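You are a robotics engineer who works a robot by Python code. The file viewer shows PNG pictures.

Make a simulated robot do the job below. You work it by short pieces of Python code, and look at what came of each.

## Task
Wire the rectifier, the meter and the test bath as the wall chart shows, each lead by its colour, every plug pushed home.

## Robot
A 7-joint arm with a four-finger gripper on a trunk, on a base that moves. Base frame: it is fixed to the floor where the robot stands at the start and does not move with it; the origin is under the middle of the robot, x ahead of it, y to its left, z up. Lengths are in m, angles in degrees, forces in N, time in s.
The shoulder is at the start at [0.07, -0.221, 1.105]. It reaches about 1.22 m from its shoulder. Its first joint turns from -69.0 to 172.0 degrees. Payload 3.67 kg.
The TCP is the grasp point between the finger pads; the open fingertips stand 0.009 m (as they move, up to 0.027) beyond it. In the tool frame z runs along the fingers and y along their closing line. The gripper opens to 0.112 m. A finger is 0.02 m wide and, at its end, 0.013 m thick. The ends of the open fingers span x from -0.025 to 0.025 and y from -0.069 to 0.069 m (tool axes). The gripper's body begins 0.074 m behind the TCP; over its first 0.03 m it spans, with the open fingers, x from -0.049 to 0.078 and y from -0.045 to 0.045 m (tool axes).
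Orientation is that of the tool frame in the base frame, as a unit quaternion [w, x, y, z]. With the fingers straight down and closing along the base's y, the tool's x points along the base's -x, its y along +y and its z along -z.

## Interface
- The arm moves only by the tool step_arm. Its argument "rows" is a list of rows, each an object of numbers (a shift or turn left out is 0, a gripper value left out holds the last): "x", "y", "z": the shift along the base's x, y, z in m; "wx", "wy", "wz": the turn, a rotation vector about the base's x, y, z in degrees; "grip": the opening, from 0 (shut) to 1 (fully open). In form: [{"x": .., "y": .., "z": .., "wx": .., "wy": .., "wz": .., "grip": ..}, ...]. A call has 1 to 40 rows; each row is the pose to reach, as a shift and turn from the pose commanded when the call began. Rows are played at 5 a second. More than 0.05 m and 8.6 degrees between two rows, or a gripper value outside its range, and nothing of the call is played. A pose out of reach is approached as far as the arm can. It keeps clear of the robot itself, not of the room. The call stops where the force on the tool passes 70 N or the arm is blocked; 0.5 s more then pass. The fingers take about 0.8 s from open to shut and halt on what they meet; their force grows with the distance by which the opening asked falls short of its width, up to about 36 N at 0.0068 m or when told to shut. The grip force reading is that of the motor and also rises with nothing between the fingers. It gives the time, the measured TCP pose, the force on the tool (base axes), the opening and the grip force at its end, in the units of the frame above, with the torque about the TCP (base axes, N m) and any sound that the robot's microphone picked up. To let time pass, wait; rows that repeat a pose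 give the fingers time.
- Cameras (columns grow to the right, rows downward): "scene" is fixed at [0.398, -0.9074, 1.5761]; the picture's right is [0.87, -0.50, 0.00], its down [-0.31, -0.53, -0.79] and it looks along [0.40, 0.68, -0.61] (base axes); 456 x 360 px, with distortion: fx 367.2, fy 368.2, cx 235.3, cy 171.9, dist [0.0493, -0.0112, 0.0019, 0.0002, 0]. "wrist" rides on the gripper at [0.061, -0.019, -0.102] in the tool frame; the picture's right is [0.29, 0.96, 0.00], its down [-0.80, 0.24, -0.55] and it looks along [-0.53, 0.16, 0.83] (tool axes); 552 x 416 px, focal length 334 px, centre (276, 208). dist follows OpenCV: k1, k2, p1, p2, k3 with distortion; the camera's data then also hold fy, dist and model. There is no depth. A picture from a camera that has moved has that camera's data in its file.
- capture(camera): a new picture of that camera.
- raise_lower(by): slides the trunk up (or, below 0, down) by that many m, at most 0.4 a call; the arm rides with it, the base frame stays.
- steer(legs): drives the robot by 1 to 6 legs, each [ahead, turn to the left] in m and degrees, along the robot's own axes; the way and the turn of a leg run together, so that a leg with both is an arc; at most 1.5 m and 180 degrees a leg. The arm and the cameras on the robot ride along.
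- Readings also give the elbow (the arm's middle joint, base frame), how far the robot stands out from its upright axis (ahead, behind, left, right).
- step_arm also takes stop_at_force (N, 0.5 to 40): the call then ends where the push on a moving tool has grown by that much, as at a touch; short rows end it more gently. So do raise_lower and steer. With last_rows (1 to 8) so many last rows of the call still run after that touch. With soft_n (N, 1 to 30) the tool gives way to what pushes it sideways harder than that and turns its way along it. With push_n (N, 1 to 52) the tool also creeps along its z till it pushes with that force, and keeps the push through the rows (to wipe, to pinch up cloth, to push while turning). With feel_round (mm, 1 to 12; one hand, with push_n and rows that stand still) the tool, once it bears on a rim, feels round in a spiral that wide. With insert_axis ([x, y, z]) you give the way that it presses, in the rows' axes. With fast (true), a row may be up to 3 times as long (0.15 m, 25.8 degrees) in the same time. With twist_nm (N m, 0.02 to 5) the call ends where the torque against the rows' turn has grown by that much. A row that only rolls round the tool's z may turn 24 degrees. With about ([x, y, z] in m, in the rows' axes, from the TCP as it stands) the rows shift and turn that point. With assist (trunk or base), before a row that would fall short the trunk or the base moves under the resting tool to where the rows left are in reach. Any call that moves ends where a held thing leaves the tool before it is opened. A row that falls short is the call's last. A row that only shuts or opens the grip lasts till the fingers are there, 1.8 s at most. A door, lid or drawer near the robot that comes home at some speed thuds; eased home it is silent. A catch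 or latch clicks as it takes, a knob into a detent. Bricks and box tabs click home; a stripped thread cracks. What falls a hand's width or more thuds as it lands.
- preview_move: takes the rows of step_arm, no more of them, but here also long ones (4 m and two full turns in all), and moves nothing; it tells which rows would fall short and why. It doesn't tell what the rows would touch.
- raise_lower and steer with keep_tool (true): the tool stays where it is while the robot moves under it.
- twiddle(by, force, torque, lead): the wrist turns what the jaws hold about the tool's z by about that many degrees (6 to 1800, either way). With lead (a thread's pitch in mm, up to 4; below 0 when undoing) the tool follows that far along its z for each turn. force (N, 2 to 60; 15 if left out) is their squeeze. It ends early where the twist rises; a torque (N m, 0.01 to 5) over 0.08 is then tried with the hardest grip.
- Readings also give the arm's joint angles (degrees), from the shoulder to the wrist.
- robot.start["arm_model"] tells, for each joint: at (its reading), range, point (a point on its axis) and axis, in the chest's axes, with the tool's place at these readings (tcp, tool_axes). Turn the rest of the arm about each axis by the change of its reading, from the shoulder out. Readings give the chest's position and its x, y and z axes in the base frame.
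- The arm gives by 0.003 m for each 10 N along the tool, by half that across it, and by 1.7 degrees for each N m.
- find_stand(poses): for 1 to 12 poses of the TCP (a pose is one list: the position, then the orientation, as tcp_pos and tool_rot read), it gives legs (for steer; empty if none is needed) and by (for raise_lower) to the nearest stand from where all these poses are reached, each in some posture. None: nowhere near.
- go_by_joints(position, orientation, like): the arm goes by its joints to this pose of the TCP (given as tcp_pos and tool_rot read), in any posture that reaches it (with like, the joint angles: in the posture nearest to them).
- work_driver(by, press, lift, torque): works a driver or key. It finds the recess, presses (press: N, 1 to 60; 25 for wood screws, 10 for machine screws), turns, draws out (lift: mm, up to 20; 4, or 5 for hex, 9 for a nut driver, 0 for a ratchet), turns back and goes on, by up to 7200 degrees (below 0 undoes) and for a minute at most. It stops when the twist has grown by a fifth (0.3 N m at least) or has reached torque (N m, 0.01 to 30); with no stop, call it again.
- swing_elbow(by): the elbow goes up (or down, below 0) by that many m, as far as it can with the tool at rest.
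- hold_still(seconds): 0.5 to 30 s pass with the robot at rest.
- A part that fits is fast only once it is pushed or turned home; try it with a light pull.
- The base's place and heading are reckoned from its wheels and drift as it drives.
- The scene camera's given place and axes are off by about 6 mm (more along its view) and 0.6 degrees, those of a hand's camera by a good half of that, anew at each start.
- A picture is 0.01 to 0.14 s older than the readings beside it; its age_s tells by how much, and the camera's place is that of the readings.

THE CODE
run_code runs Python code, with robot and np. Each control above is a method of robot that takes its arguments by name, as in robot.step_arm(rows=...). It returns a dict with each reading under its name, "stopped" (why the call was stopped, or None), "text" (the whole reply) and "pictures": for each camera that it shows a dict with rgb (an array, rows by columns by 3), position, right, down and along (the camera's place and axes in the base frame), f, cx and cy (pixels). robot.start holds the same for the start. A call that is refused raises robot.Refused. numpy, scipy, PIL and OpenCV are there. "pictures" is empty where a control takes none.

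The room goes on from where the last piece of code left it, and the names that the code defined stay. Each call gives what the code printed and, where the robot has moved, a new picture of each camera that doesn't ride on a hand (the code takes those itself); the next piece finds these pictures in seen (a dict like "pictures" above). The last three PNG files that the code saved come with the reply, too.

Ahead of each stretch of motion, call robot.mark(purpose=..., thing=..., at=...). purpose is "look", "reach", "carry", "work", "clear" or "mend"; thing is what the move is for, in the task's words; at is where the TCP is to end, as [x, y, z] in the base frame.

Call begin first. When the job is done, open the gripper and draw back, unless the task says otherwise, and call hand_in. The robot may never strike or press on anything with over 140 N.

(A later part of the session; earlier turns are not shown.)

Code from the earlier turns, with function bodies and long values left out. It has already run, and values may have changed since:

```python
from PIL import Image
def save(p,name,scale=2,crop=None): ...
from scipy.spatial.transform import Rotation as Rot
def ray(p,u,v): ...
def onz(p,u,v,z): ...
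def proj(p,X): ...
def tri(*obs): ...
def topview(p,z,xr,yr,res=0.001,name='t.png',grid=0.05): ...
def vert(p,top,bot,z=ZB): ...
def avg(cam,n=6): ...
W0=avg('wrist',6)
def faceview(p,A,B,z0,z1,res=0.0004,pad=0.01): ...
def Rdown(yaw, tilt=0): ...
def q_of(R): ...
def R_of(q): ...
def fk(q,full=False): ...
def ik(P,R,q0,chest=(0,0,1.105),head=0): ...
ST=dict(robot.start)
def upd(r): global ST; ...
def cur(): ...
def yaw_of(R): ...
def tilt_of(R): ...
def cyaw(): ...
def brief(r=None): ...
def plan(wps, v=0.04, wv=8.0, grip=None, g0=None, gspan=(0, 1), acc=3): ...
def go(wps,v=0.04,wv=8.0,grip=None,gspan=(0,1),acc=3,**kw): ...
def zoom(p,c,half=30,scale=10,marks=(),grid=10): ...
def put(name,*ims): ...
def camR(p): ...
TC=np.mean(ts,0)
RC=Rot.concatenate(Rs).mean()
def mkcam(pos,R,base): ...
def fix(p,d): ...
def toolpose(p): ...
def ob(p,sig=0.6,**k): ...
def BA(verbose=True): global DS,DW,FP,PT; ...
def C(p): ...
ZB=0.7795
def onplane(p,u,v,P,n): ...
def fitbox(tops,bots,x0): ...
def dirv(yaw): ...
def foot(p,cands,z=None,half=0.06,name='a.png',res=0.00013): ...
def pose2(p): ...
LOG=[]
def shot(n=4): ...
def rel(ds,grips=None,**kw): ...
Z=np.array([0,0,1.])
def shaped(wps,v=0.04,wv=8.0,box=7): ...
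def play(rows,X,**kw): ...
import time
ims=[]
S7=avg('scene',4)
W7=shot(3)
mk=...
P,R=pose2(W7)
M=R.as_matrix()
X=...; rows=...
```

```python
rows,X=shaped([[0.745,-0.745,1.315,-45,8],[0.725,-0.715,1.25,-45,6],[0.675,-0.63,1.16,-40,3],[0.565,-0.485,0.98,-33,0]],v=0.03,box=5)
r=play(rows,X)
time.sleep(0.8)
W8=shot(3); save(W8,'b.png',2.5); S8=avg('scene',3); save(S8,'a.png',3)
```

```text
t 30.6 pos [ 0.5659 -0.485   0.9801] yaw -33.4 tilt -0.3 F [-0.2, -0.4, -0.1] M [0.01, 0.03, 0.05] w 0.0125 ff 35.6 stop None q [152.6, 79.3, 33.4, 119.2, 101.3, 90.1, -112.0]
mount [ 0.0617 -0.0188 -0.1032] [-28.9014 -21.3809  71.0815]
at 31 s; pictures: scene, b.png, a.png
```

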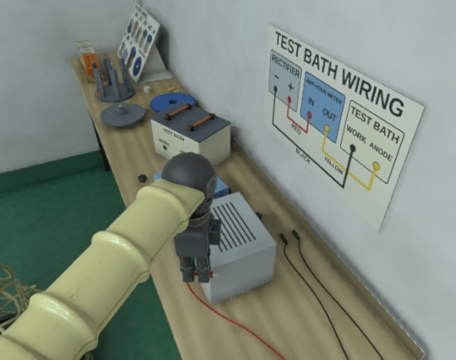

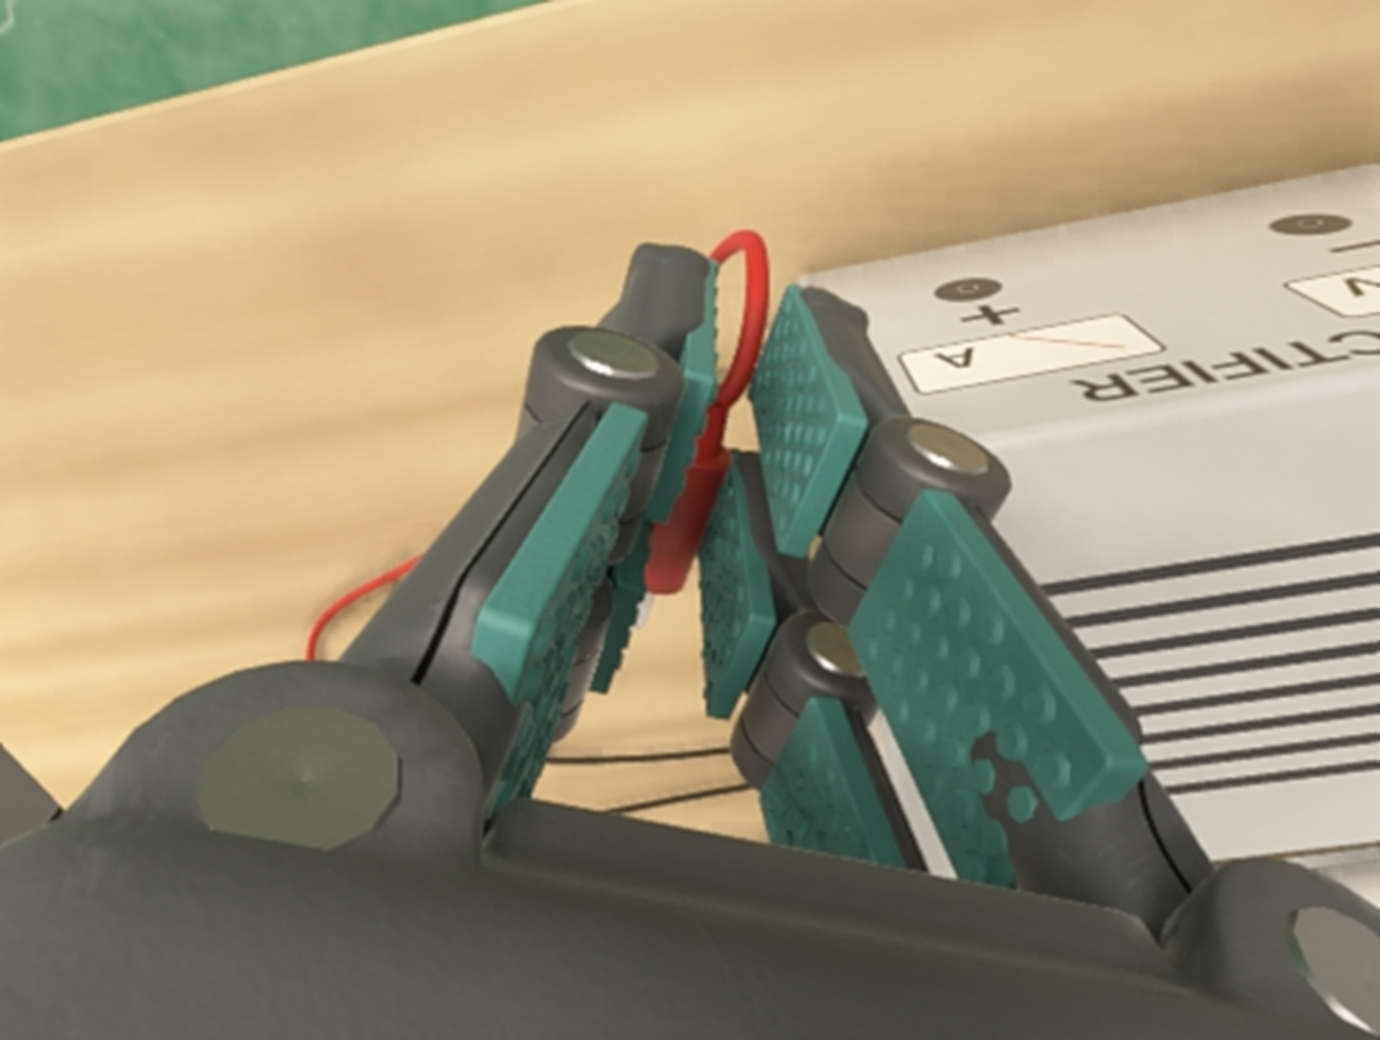

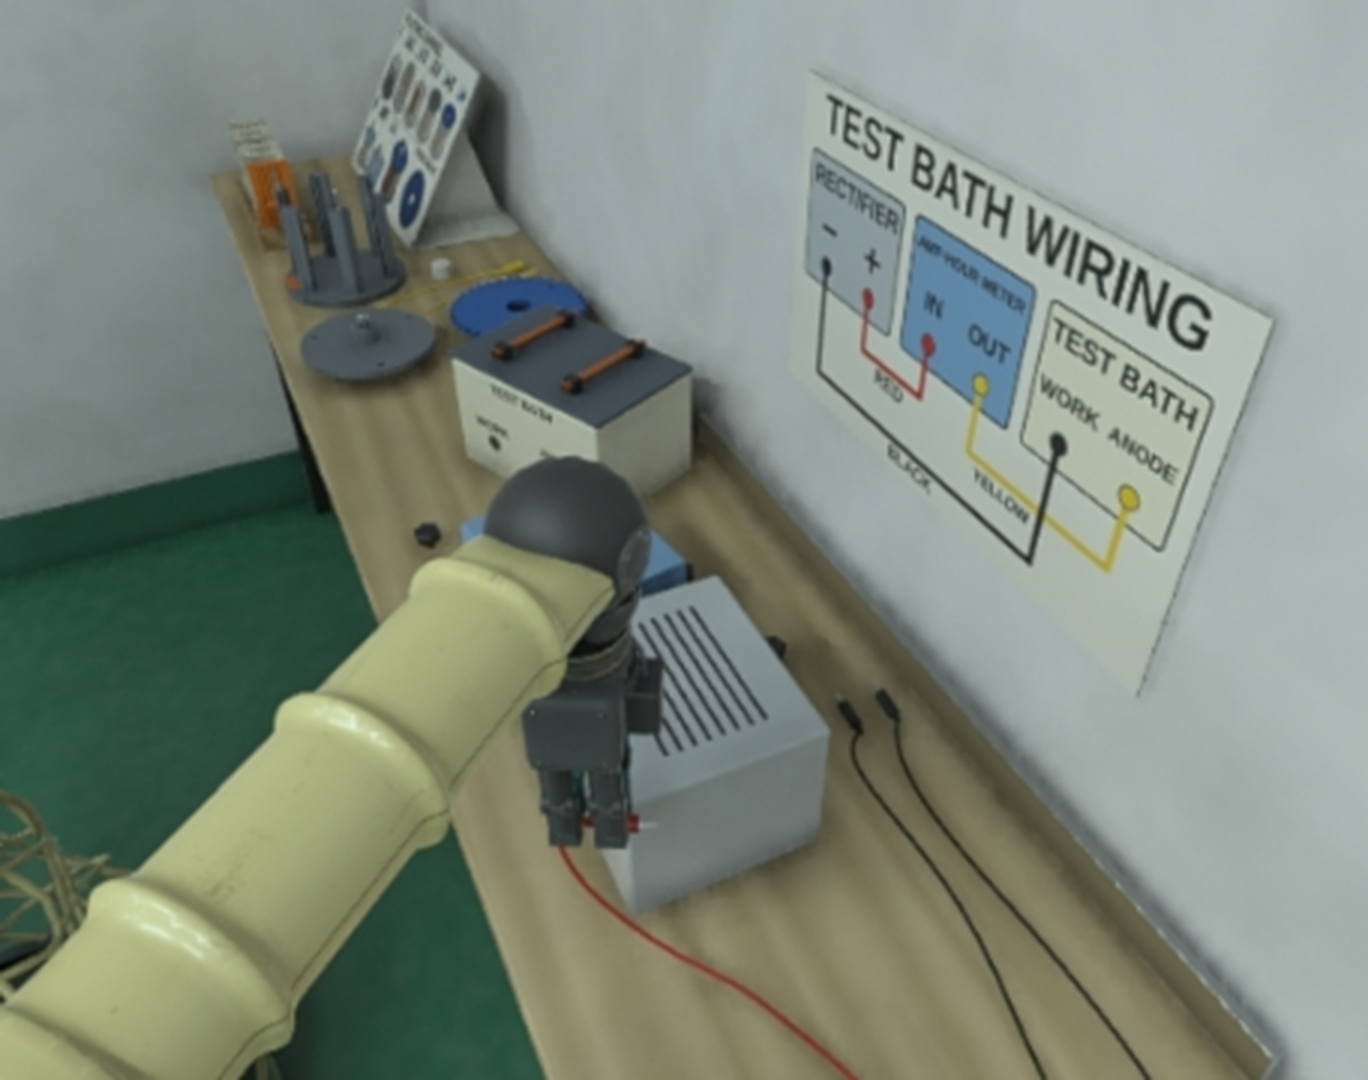

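```python
put('a.png',zoom(W8,(387,116),20,20),zoom(W8,(524,90),20,20))
def edgepts(p,A,B,n=25,hw=5,ch=None):
    # strongest colour step across the segment A-B
    from scipy.ndimage import map_coordinates,gaussian_filter1d
    im=np.asarray(p['rgb'],float); g=ch(im) if ch else (im[...,2]-im[...,0])
    A=np.array(A,float);B=np.array(B,float);e=(B-A)/np.linalg.norm(B-A);nn=np.array([-e[1],e[0]]);out=[]
    s=np.arange(-hw,hw+.01,0.1)
    for t in np.linspace(0,1,n):
        c=A+(B-A)*t
        v=np.mean([map_coordinates(g,[c[1]+k*e[1]+s*nn[1]-.5,c[0]+k*e[0]+s*nn[0]-.5],order=1) for k in (-2,-1,0,1,2)],0)
        d=np.abs(gaussian_filter1d(v,7,order=1)); out.append(c+nn*s[np.argmax(d)])
    return np.array(out)
def smooth(p):
    if 'P' not in p: return p
    R=Rot.concatenate([camR(p),p['R']*RC]).mean()
    return mkcam((p['position']+p['P']+(R*RC.inv()).apply(TC))/2,R,p)
TC=np.mean([l[0] for l in LOG],0); RC=Rot.from_rotvec(np.mean([l[1] for l in LOG],0),degrees=True); TOOLCAM=mkcam(TC,RC,W0); TOOLCAM.pop('P'); print(TC)
def C(p): return fix(p,DS) if 'dist' in p else fix(smooth(p),DW)
ZB=0.780
E=edgepts(W8,(330,108),(540,67)); EP=np.array([onz(C(W8),*e,ZB) for e in E])
k=np.polyfit(EP[:,1],EP[:,0],1); print(k,np.degrees(-np.arctan(k[0])),np.std(EP[:,0]-np.polyval(k,EP[:,1])),EP[[0,-1]])
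put('b.png',zoom(W8,(345,105),40,10,E),zoom(W8,(510,72),40,10,E))
```

```text
zoom origin 367 96 scale 20
zoom origin 504 70 scale 20
[ 0.0612 -0.0183 -0.1031]
[0.0932 0.6477] -5.322872972237851 8.772116562882528e-05 [[ 0.6059 -0.4482  0.78  ]
 [ 0.6226 -0.2702  0.78  ]]
zoom origin 305 65 scale 10
zoom origin 470 32 scale 10
at 31 s; pictures: a.png, b.png
```

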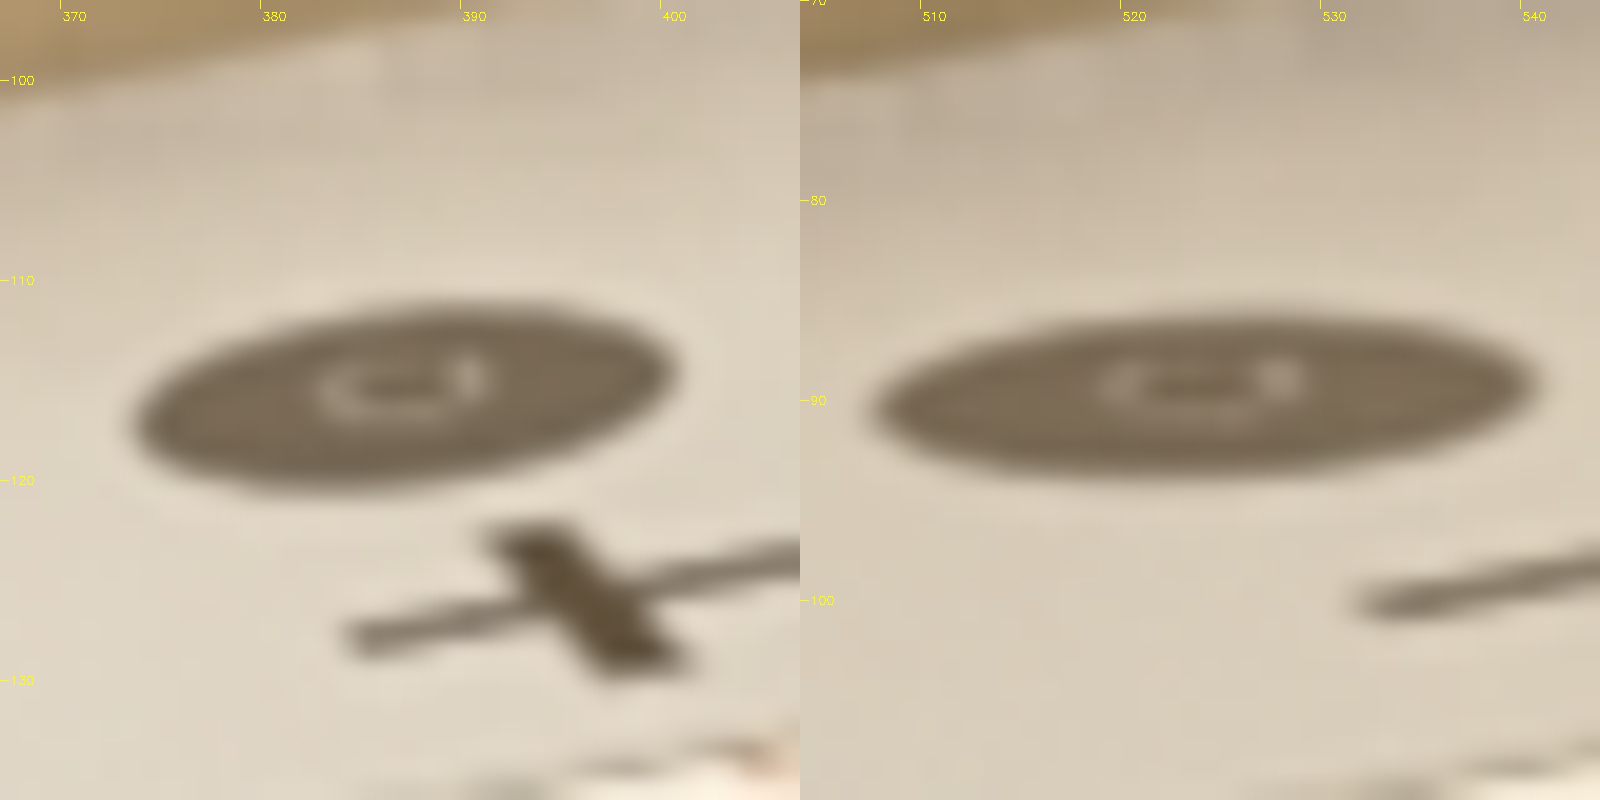

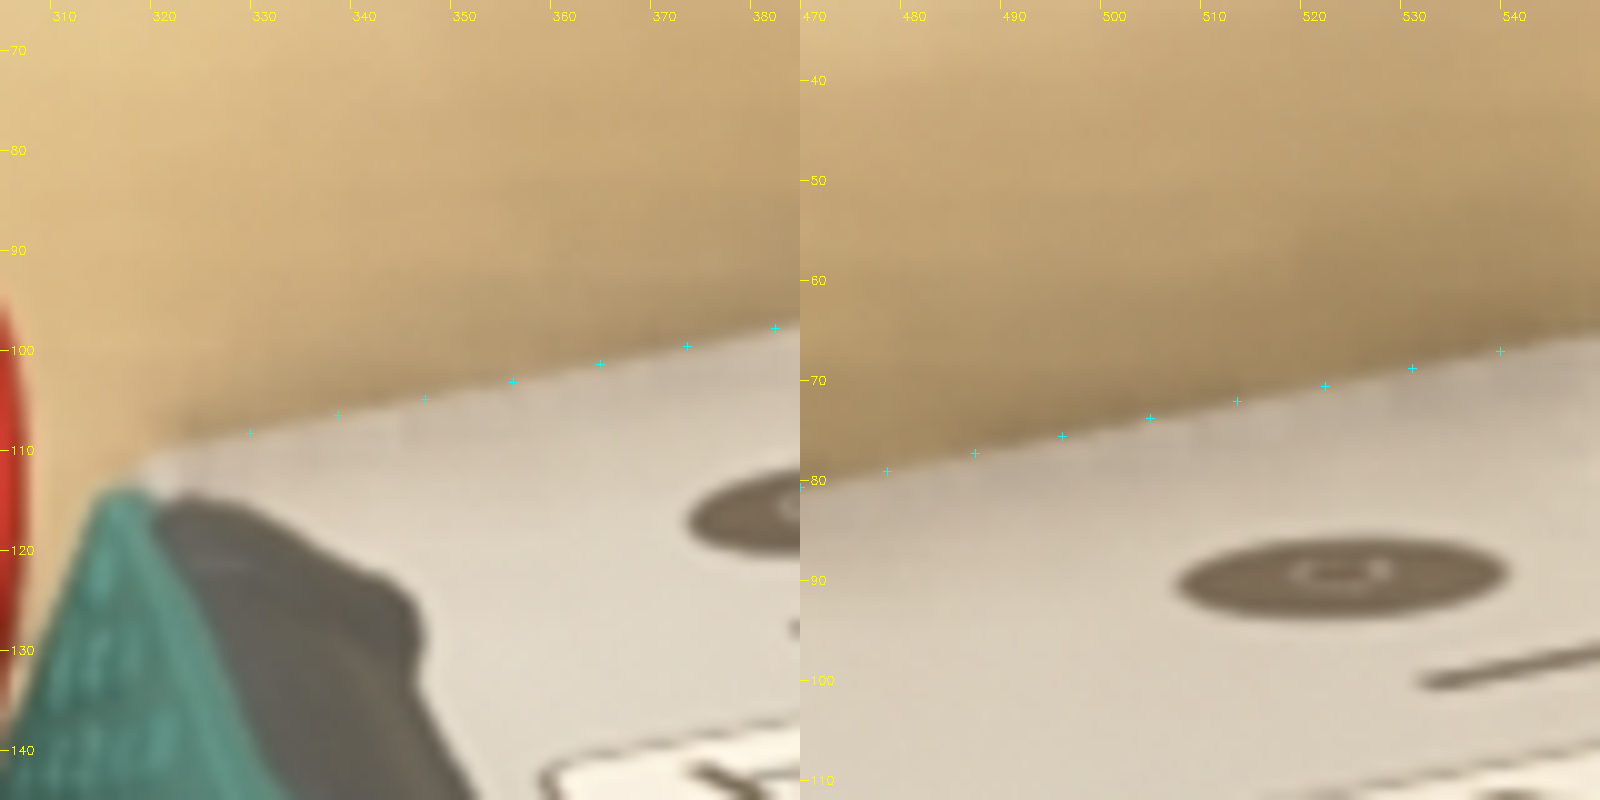

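```python
def panel(p,E,dz=0.003):
    EP=np.array([onz(C(p),*e,ZB+dz) for e in E]); k=np.polyfit(EP[:,1],EP[:,0],1)
    return EP.mean(0),np.degrees(-np.arctan(k[0]))
Pp,yR=panel(W8,E)
for dz in (0,0.003):
    Pp,yR=panel(W8,E,dz); print([onplane(C(W8),*uv,Pp,dirv(yR)) for uv in [(387.2,115.9),(524.2,89.9),(373.5,117.3),(401,114.6)]])
SP=onplane(C(W8),387.2,115.9,Pp,dirv(yR))
tcam=fix(TOOLCAM,DW)
print('pin in tool',onz(tcam,254.3,251.5,0.0212),onz(tcam,254.3,251.5,0.022),proj(tcam,[-0.046,0,0.0215]))
T=SP-dirv(yR)*0.074; T[2]=SP[2]+0.0215+0.008; T+=dirv(yR+90)*-0.008
print(T,proj(tcam,Rdown(yR).inv().apply(SP-T)))
r=go([[T[0]+0.003,T[1]-0.012,0.92,yR-6],[*T,yR]],v=0.03)
W9=shot(3); save(W9,'b.png',2.5); put('a.png',zoom(W9,(265,275),40,12,[proj(C(W9),SP)]))
```

```text
[array([ 0.6095, -0.4098,  0.825 ]), array([ 0.6188, -0.3094,  0.8253]), array([ 0.6086, -0.4197,  0.8224]), array([ 0.6104, -0.4001,  0.8278])]
[array([ 0.6084, -0.4104,  0.8276]), array([ 0.6177, -0.311 ,  0.8279]), array([ 0.6075, -0.4202,  0.825 ]), array([ 0.6093, -0.4008,  0.8303])]
pin in tool [-0.046   0.0003  0.0212] [-0.0467  0.0004  0.022 ] [253.7766 251.0105]
[ 0.534  -0.4115  0.8571] [255.8018 281.6496]
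t 33.3 pos [ 0.5329 -0.414   0.8559] yaw -5.0 tilt 0.1 F [0.1, 0.3, -0.1] M [0.0, 0.06, 0.01] w 0.0125 ff 36.1 stop None q [141.7, 76.0, 29.2, 128.5, 92.5, 75.5, -128.8]
mount [ 0.0602 -0.0174 -0.1037] [-28.8155 -21.4689  71.1365]
zoom origin 225 235 scale 12
at 33 s; pictures: scene, b.png, a.png
```

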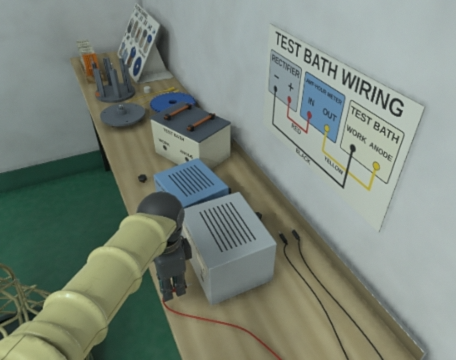

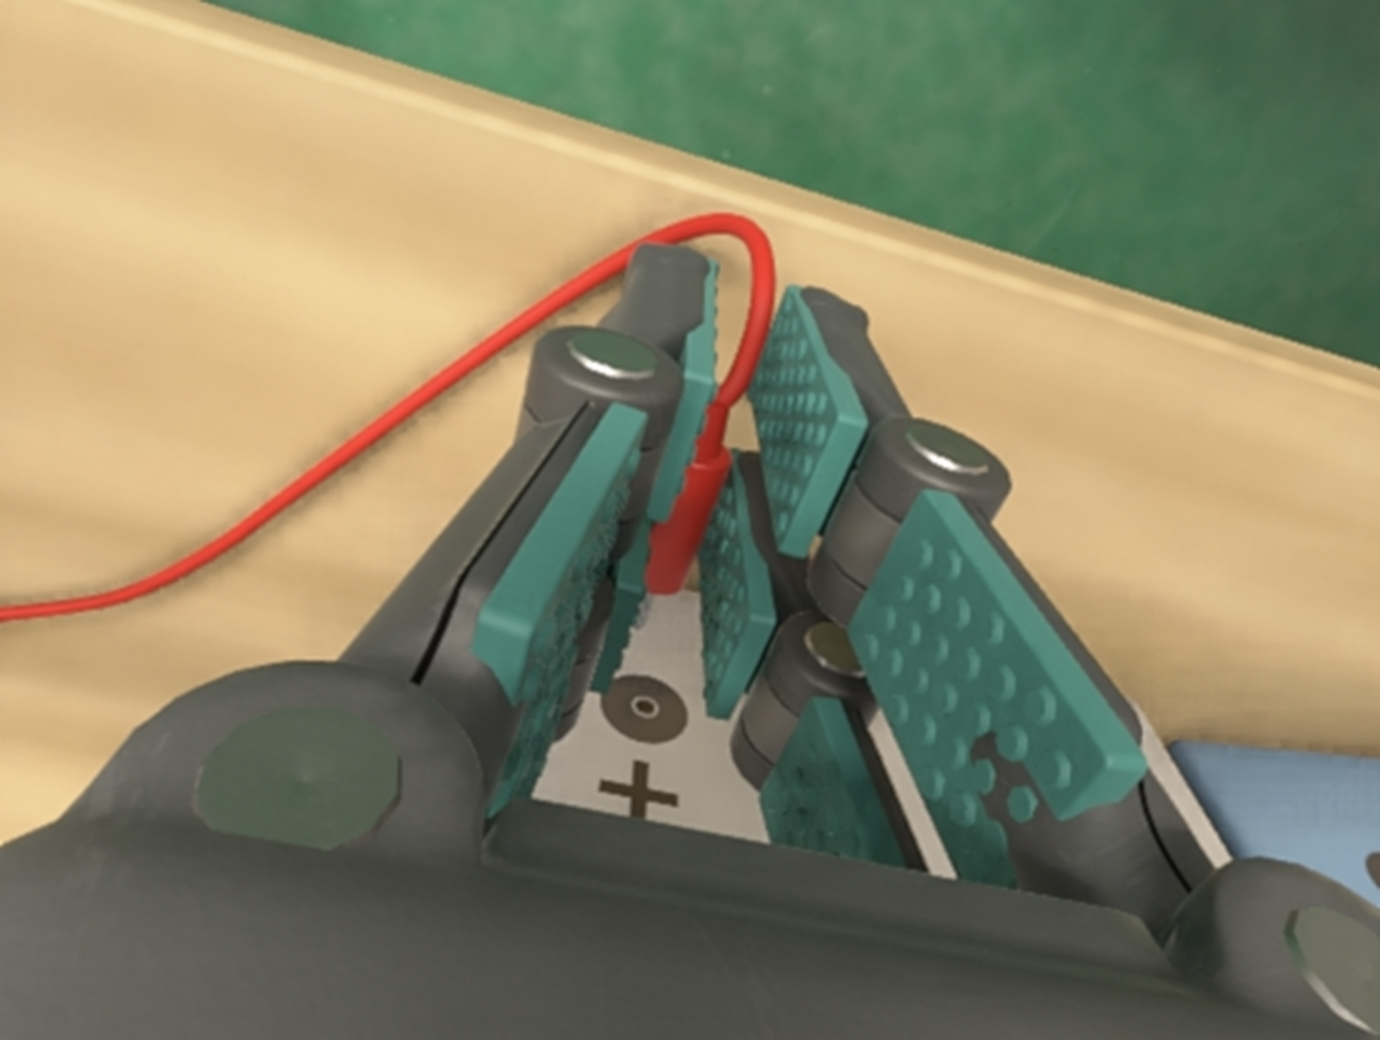

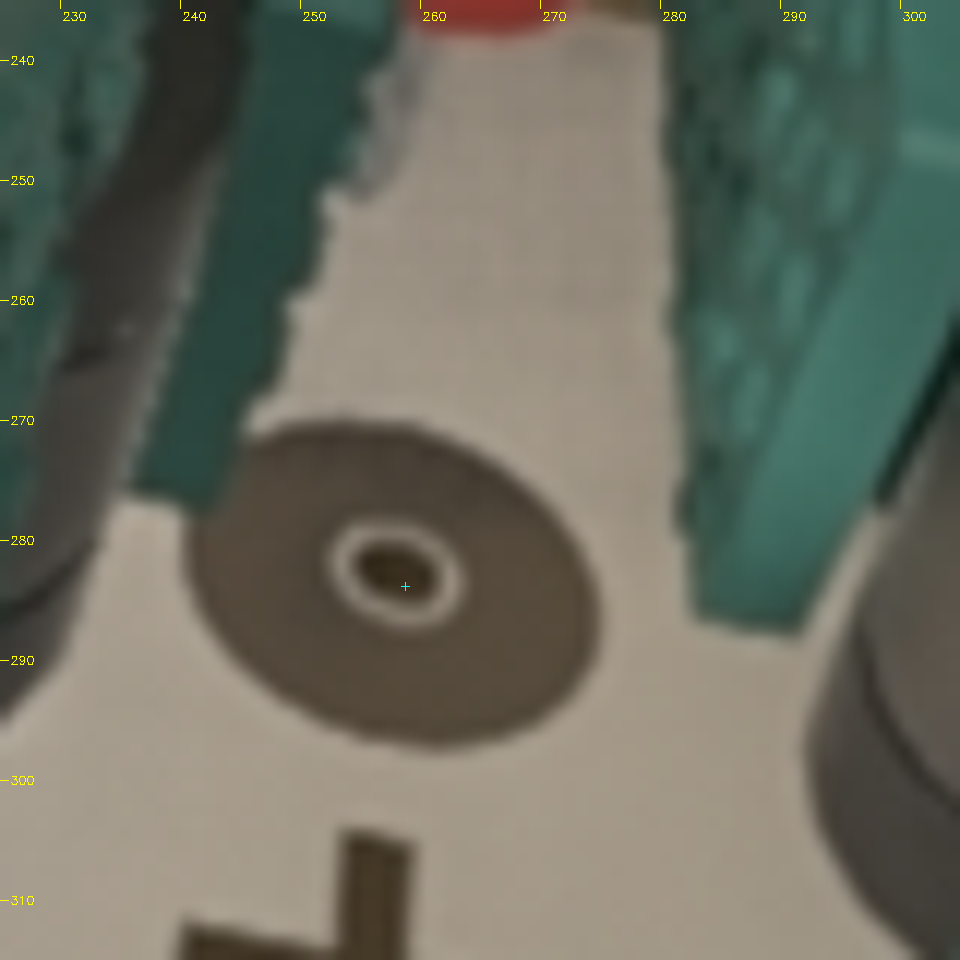

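```python
SP,e=tri((C(W8),387.0,115.4),(C(W9),257.8,282.7)); print(SP,e)
E9=edgepts(W9,(274,235.8),(277,236.6),3,3); print(E9,[onz(C(W9),*e,ZB+.001) for e in E9])
PIN=np.array([-0.0465,0.0,0.0215])
def tcp_for(tip,yaw,tilt=0,pin=None): return np.array(tip)-Rdown(yaw,tilt).apply(PIN if pin is None else pin)
def usepose(p):
    global ST
    P,R=pose2(p); ST=dict(ST); ST['tcp_pos']=list(P); ST['tool_rot']=q_of(R)
usepose(W9)
T=tcp_for(SP-dirv(yR)*0.005,yR,0.5)
r=go([[*T,yR,0.5]],v=0.015)
W10=shot(3); P,R=pose2(W10); print('tip',P+R.apply(PIN),'aim',SP-dirv(yR)*0.005)
put('a.png',zoom(W10,(260,258),30,16,[proj(C(W10),SP),proj(tcam,PIN+[-0.005,0,0])]))
S10=avg('scene',3); put('b.png',zoom(S10,(190,265),40,12))
```

```text
[ 0.608  -0.4108  0.8274] [0.0003, 0.0003]
[[273.6908 236.9595]
 [275.2681 237.0696]
 [276.665  237.8561]] [array([ 0.6109, -0.4018,  0.781 ]), array([ 0.6108, -0.4008,  0.781 ]), array([ 0.6112, -0.3997,  0.781 ])]
t 34.6 pos [ 0.558  -0.4054  0.8496] yaw -4.9 tilt 0.5 F [-0.3, 0.0, -0.3] M [0.01, 0.01, 0.01] w 0.0125 ff 35.6 stop None q [138.4, 71.5, 30.1, 126.1, 93.2, 71.5, -128.3]
mount [ 0.0613 -0.0176 -0.101 ] [-28.7734 -21.5274  71.1806]
tip [ 0.6044 -0.4094  0.8274] aim [ 0.603  -0.4103  0.8274]
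zoom origin 230 228 scale 16
zoom origin 150 225 scale 12
at 35 s; pictures: scene, a.png, b.png
```

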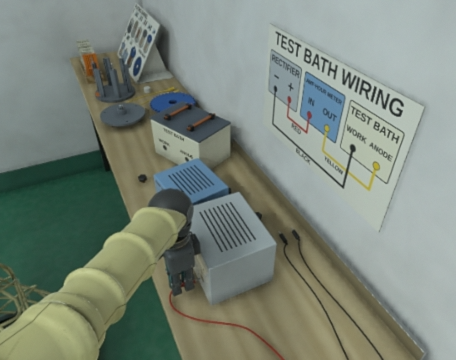

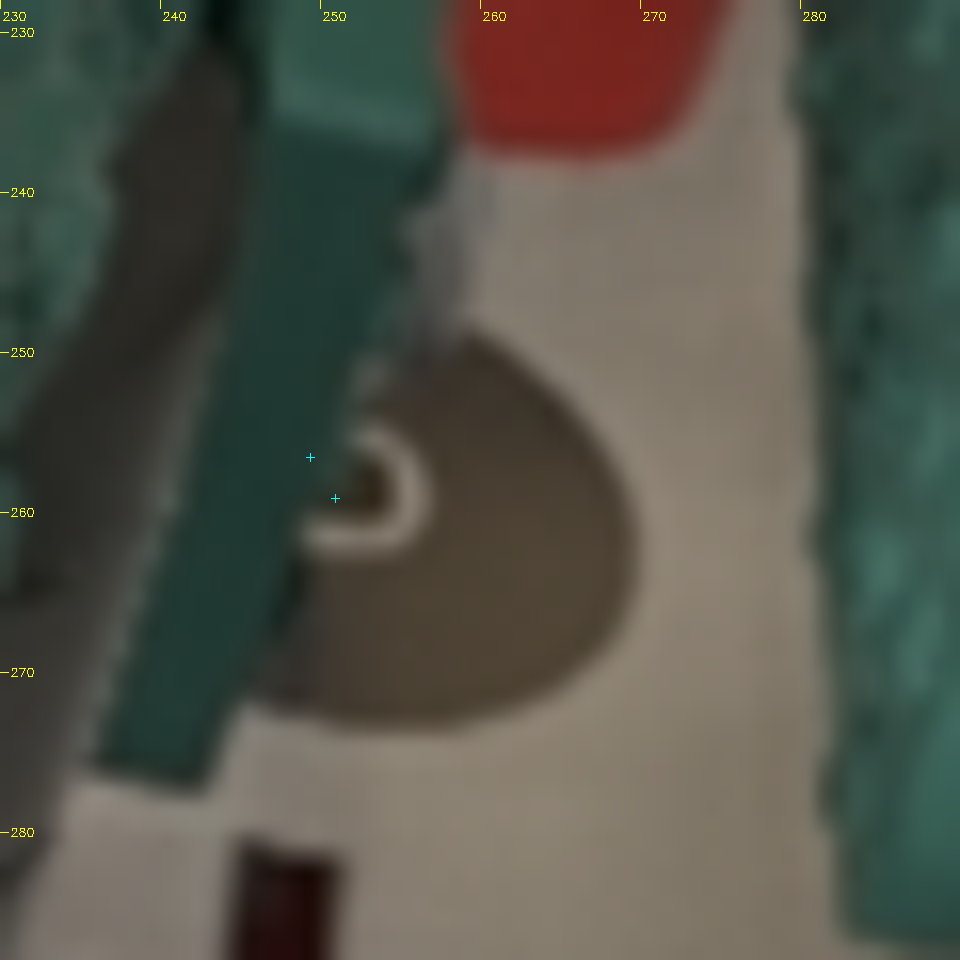

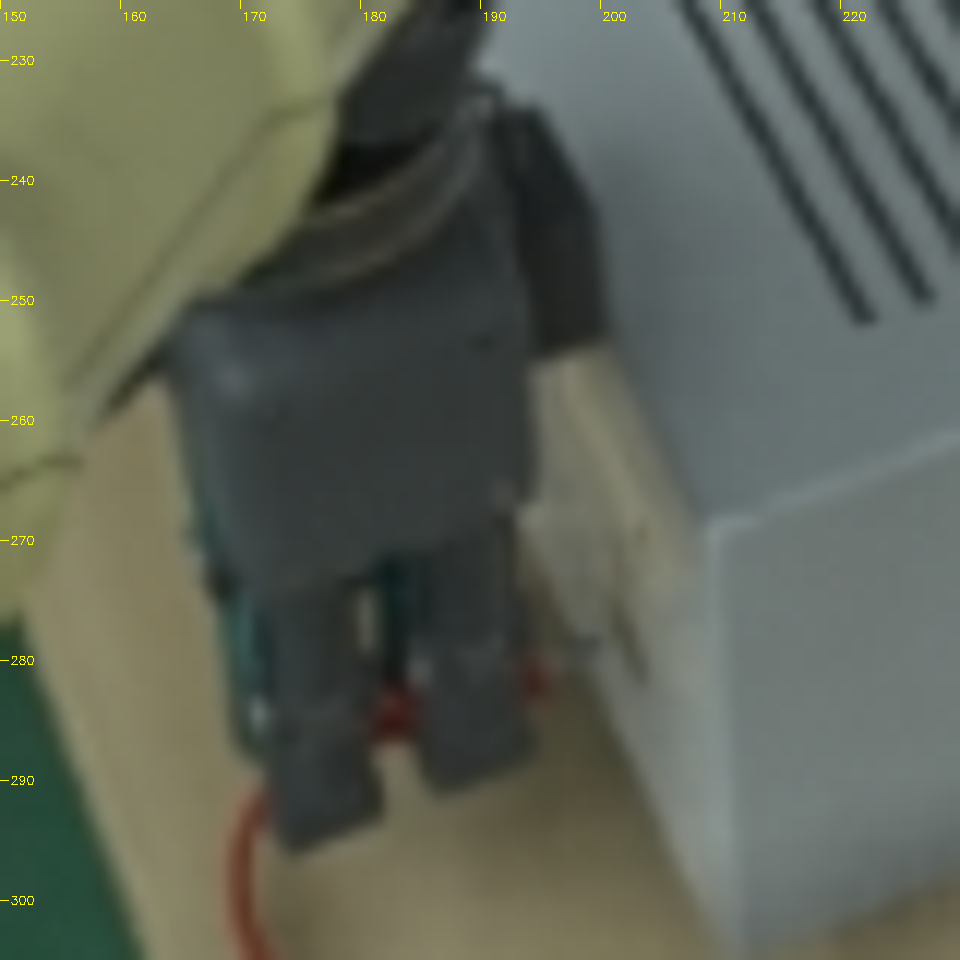

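```python
H=tcp_for(SP+dirv(yR)*0.014,yR,0.5)
robot.mark(purpose='work',thing='red plug into the rectifier +',at=list(map(float,H)))
n=dirv(yR)
r=rel([n*d for d in np.arange(0.002,0.0241,0.002)],stop_at_force=14)
W11=shot(3); P,R=pose2(W11); print('tip depth',(P+R.apply(PIN)-SP)@n, P+R.apply(PIN)-SP)
put('a.png',zoom(W11,(262,240),30,16,[proj(C(W11),SP),proj(tcam,PIN+[0.014,0,0])]))
S11=avg('scene',3); put('b.png',zoom(S11,(190,265),40,12))
```

```text
t 37.8 pos [ 0.5762 -0.4082  0.8494] yaw -5.6 tilt 0.0 F [-4.9, -2.9, 2.0] M [-0.04, 0.01, -0.11] w 0.0125 ff 35.5 stop stopped in row 12: the force on the tool changed by as much as was asked; the commanded pose now lies on the row's line, as far along as the tool got q [136.9, 69.2, 30.8, 123.4, 95.1, 70.2, -129.2]
["joints allow a turn about the tool's z of: [300.0, -40.0]", 'heard: snap', "stopped in row 12: the force on the tool changed by as much as was asked; the commanded pose now lies on the row's line, as far along as the tool got"]
mount [ 0.0603 -0.0183 -0.1016] [-28.8717 -21.5632  71.0856]
tip depth 0.015122212706139417 [ 0.015  -0.0022 -0.0002]
zoom origin 232 210 scale 16
zoom origin 150 225 scale 12
at 38 s; pictures: scene, a.png, b.png
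```

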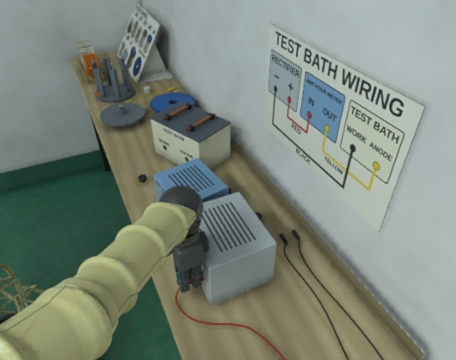

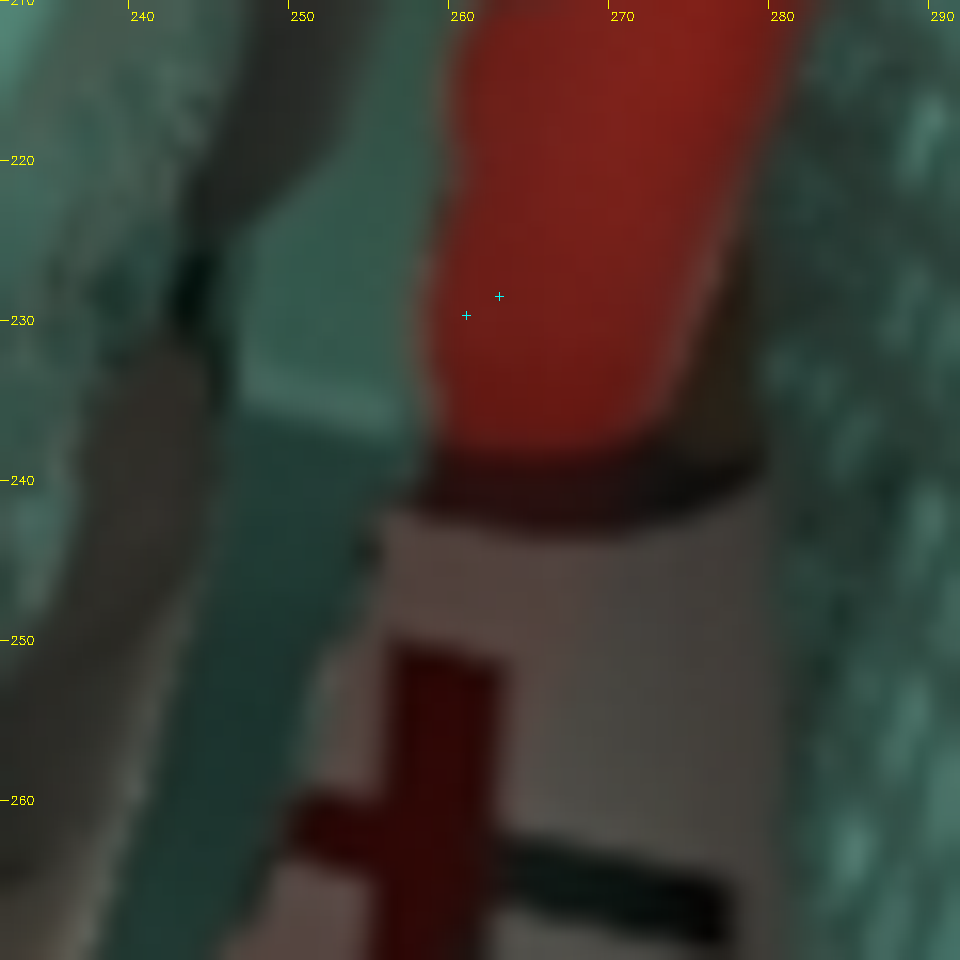

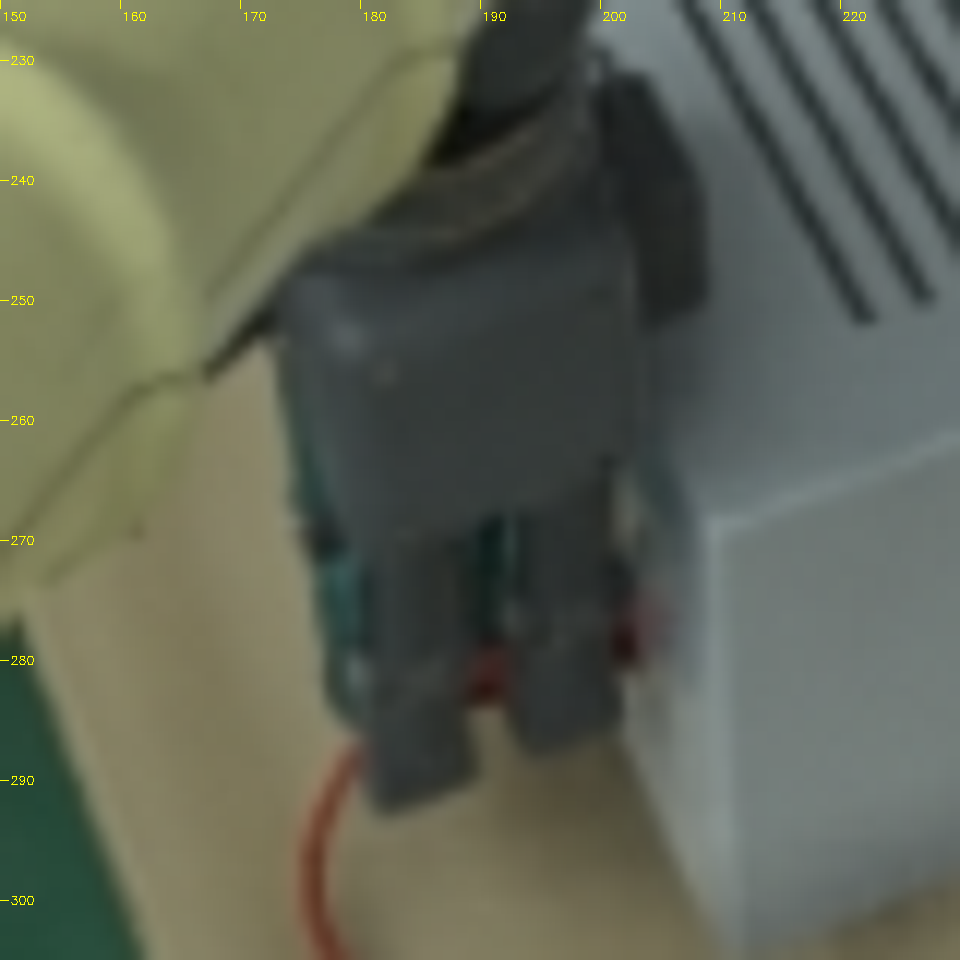

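```python
robot.mark(purpose='work',thing='red plug in the rectifier +, light pull',at=list(map(float,H)))
r=rel([-n*d for d in (0.0005,0.001,0.001,0.001,0.001)])
W12=shot(3)
put('a.png',zoom(W11,(262,240),24,14),zoom(W12,(262,240),24,14))
```

```text
t 38.8 pos [ 0.5759 -0.4085  0.849 ] yaw -5.5 tilt 0.6 F [0.6, -1.7, -1.0] M [-0.07, 0.09, -0.11] w 0.0125 ff 35.9 stop None q [137.1, 69.6, 30.8, 123.7, 94.5, 70.0, -129.3]
['mean force: [-0.18, -2.52, -1.1]', "joints allow a turn about the tool's z of: [300.0, -40.0]"]
mount [ 0.0625 -0.0192 -0.1018] [-28.8908 -21.3844  70.9649]
zoom origin 238 216 scale 14
zoom origin 238 216 scale 14
at 39 s; pictures: scene, a.png
```

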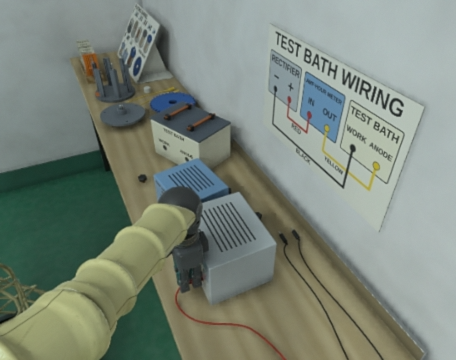

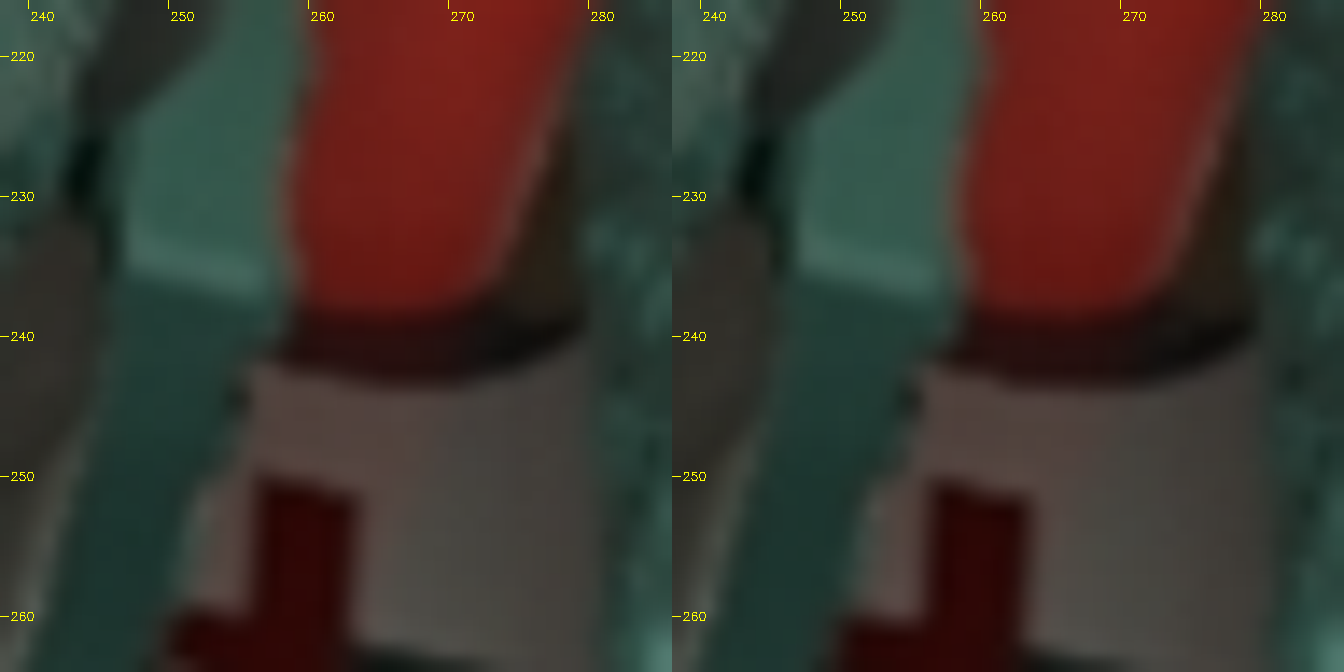

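```python
r=rel([-n*d for d in (0.0006,0.0006,0.0006,0.0006)])
W13=shot(3)
put('a.png',zoom(W11,(262,240),24,14),zoom(W13,(262,240),24,14))
for uv in [(168,223),(140,238),(126,255),(125,264)]: print(onz(C(W8),*uv,ZB+.002))
```

```text
t 39.7 pos [ 0.5759 -0.4086  0.849 ] yaw -5.3 tilt 0.6 F [3.0, 0.0, -2.1] M [0.01, 0.02, -0.04] w 0.0125 ff 35.8 stop None q [137.2, 69.8, 30.8, 123.7, 94.5, 70.0, -129.5]
['mean force: [1.82, -0.41, -2.12]', "joints allow a turn about the tool's z of: [300.0, -40.0]"]
mount [ 0.0617 -0.0163 -0.1028] [-28.9675 -21.5112  70.8984]
zoom origin 238 216 scale 14
zoom origin 238 216 scale 14
[ 0.6787 -0.6458  0.782 ]
[ 0.6887 -0.686   0.782 ]
[ 0.7068 -0.7147  0.782 ]
[ 0.7192 -0.7233  0.782 ]
at 40 s; pictures: scene, a.png
```

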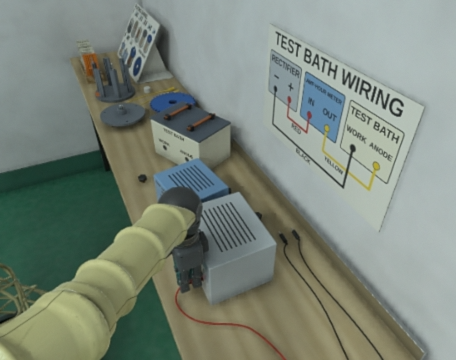

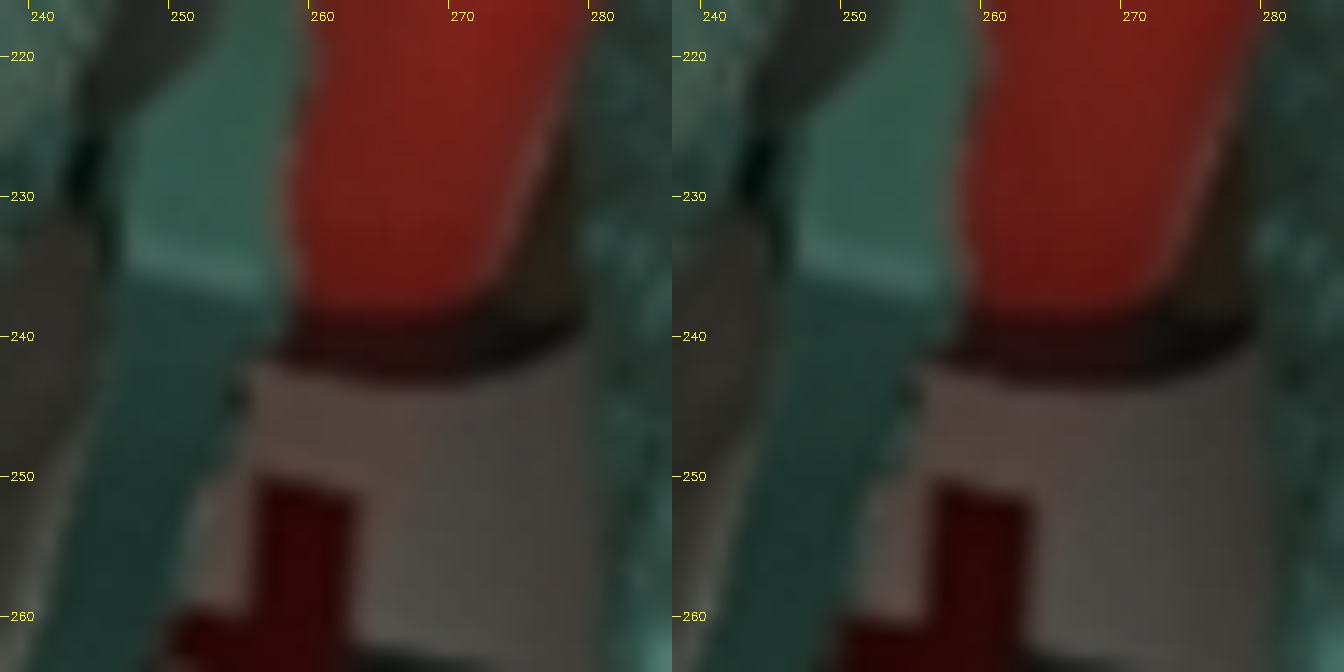

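```python
def release(yaw,what,up=0.03,w=0.024):
    P,_=cur(); n=dirv(yaw)
    robot.mark(purpose='clear',thing=what,at=list(map(float,P-n*0.008+Z*up)))
    return rel([0*Z,-n*0.002+Z*0.008,-n*0.005+Z*up*0.65,-n*0.008+Z*up],grips=[w/0.112,None,None,None])
r=release(yR,'red plug in the rectifier +')
W14=shot(2); save(W14,'a.png',2)
robot.mark(purpose='reach',thing='red lead, second plug',at=[0.73,-0.73,0.808])
r=go([[0.565,-0.47,0.93,-12],[0.62,-0.60,0.94,-28],[0.725,-0.73,0.91,-45]])
W15=shot(3); save(W15,'b.png',2)
topview(C(W15),ZB+.006,(0.65,0.83),(-0.84,-0.64),0.0002,'c.png',0.02)
```

```text
t 41.3 pos [ 0.5671 -0.4067  0.8802] yaw -5.3 tilt 0.5 F [0.4, -0.3, -0.2] M [-0.01, 0.0, -0.01] w 0.0236 ff 0.2 stop None q [140.8, 70.9, 31.2, 125.0, 96.3, 73.8, -129.6]
["joints allow a turn about the tool's z of: [300.0, -40.0]"]
mount [ 0.0612 -0.0187 -0.1021] [-28.8239 -21.553   70.8663]
t 44.9 pos [ 0.724  -0.7299  0.9089] yaw -45.0 tilt -0.0 F [-0.2, -1.0, 0.2] M [0.01, -0.03, -0.01] w 0.0236 ff 0.0 stop None q [133.2, 66.7, 31.2, 77.8, 109.4, 76.4, -134.6]
mount [ 0.0619 -0.0175 -0.1027] [-28.9821 -21.4317  71.0555]
at 45 s; pictures: scene, a.png, b.png, c.png
```

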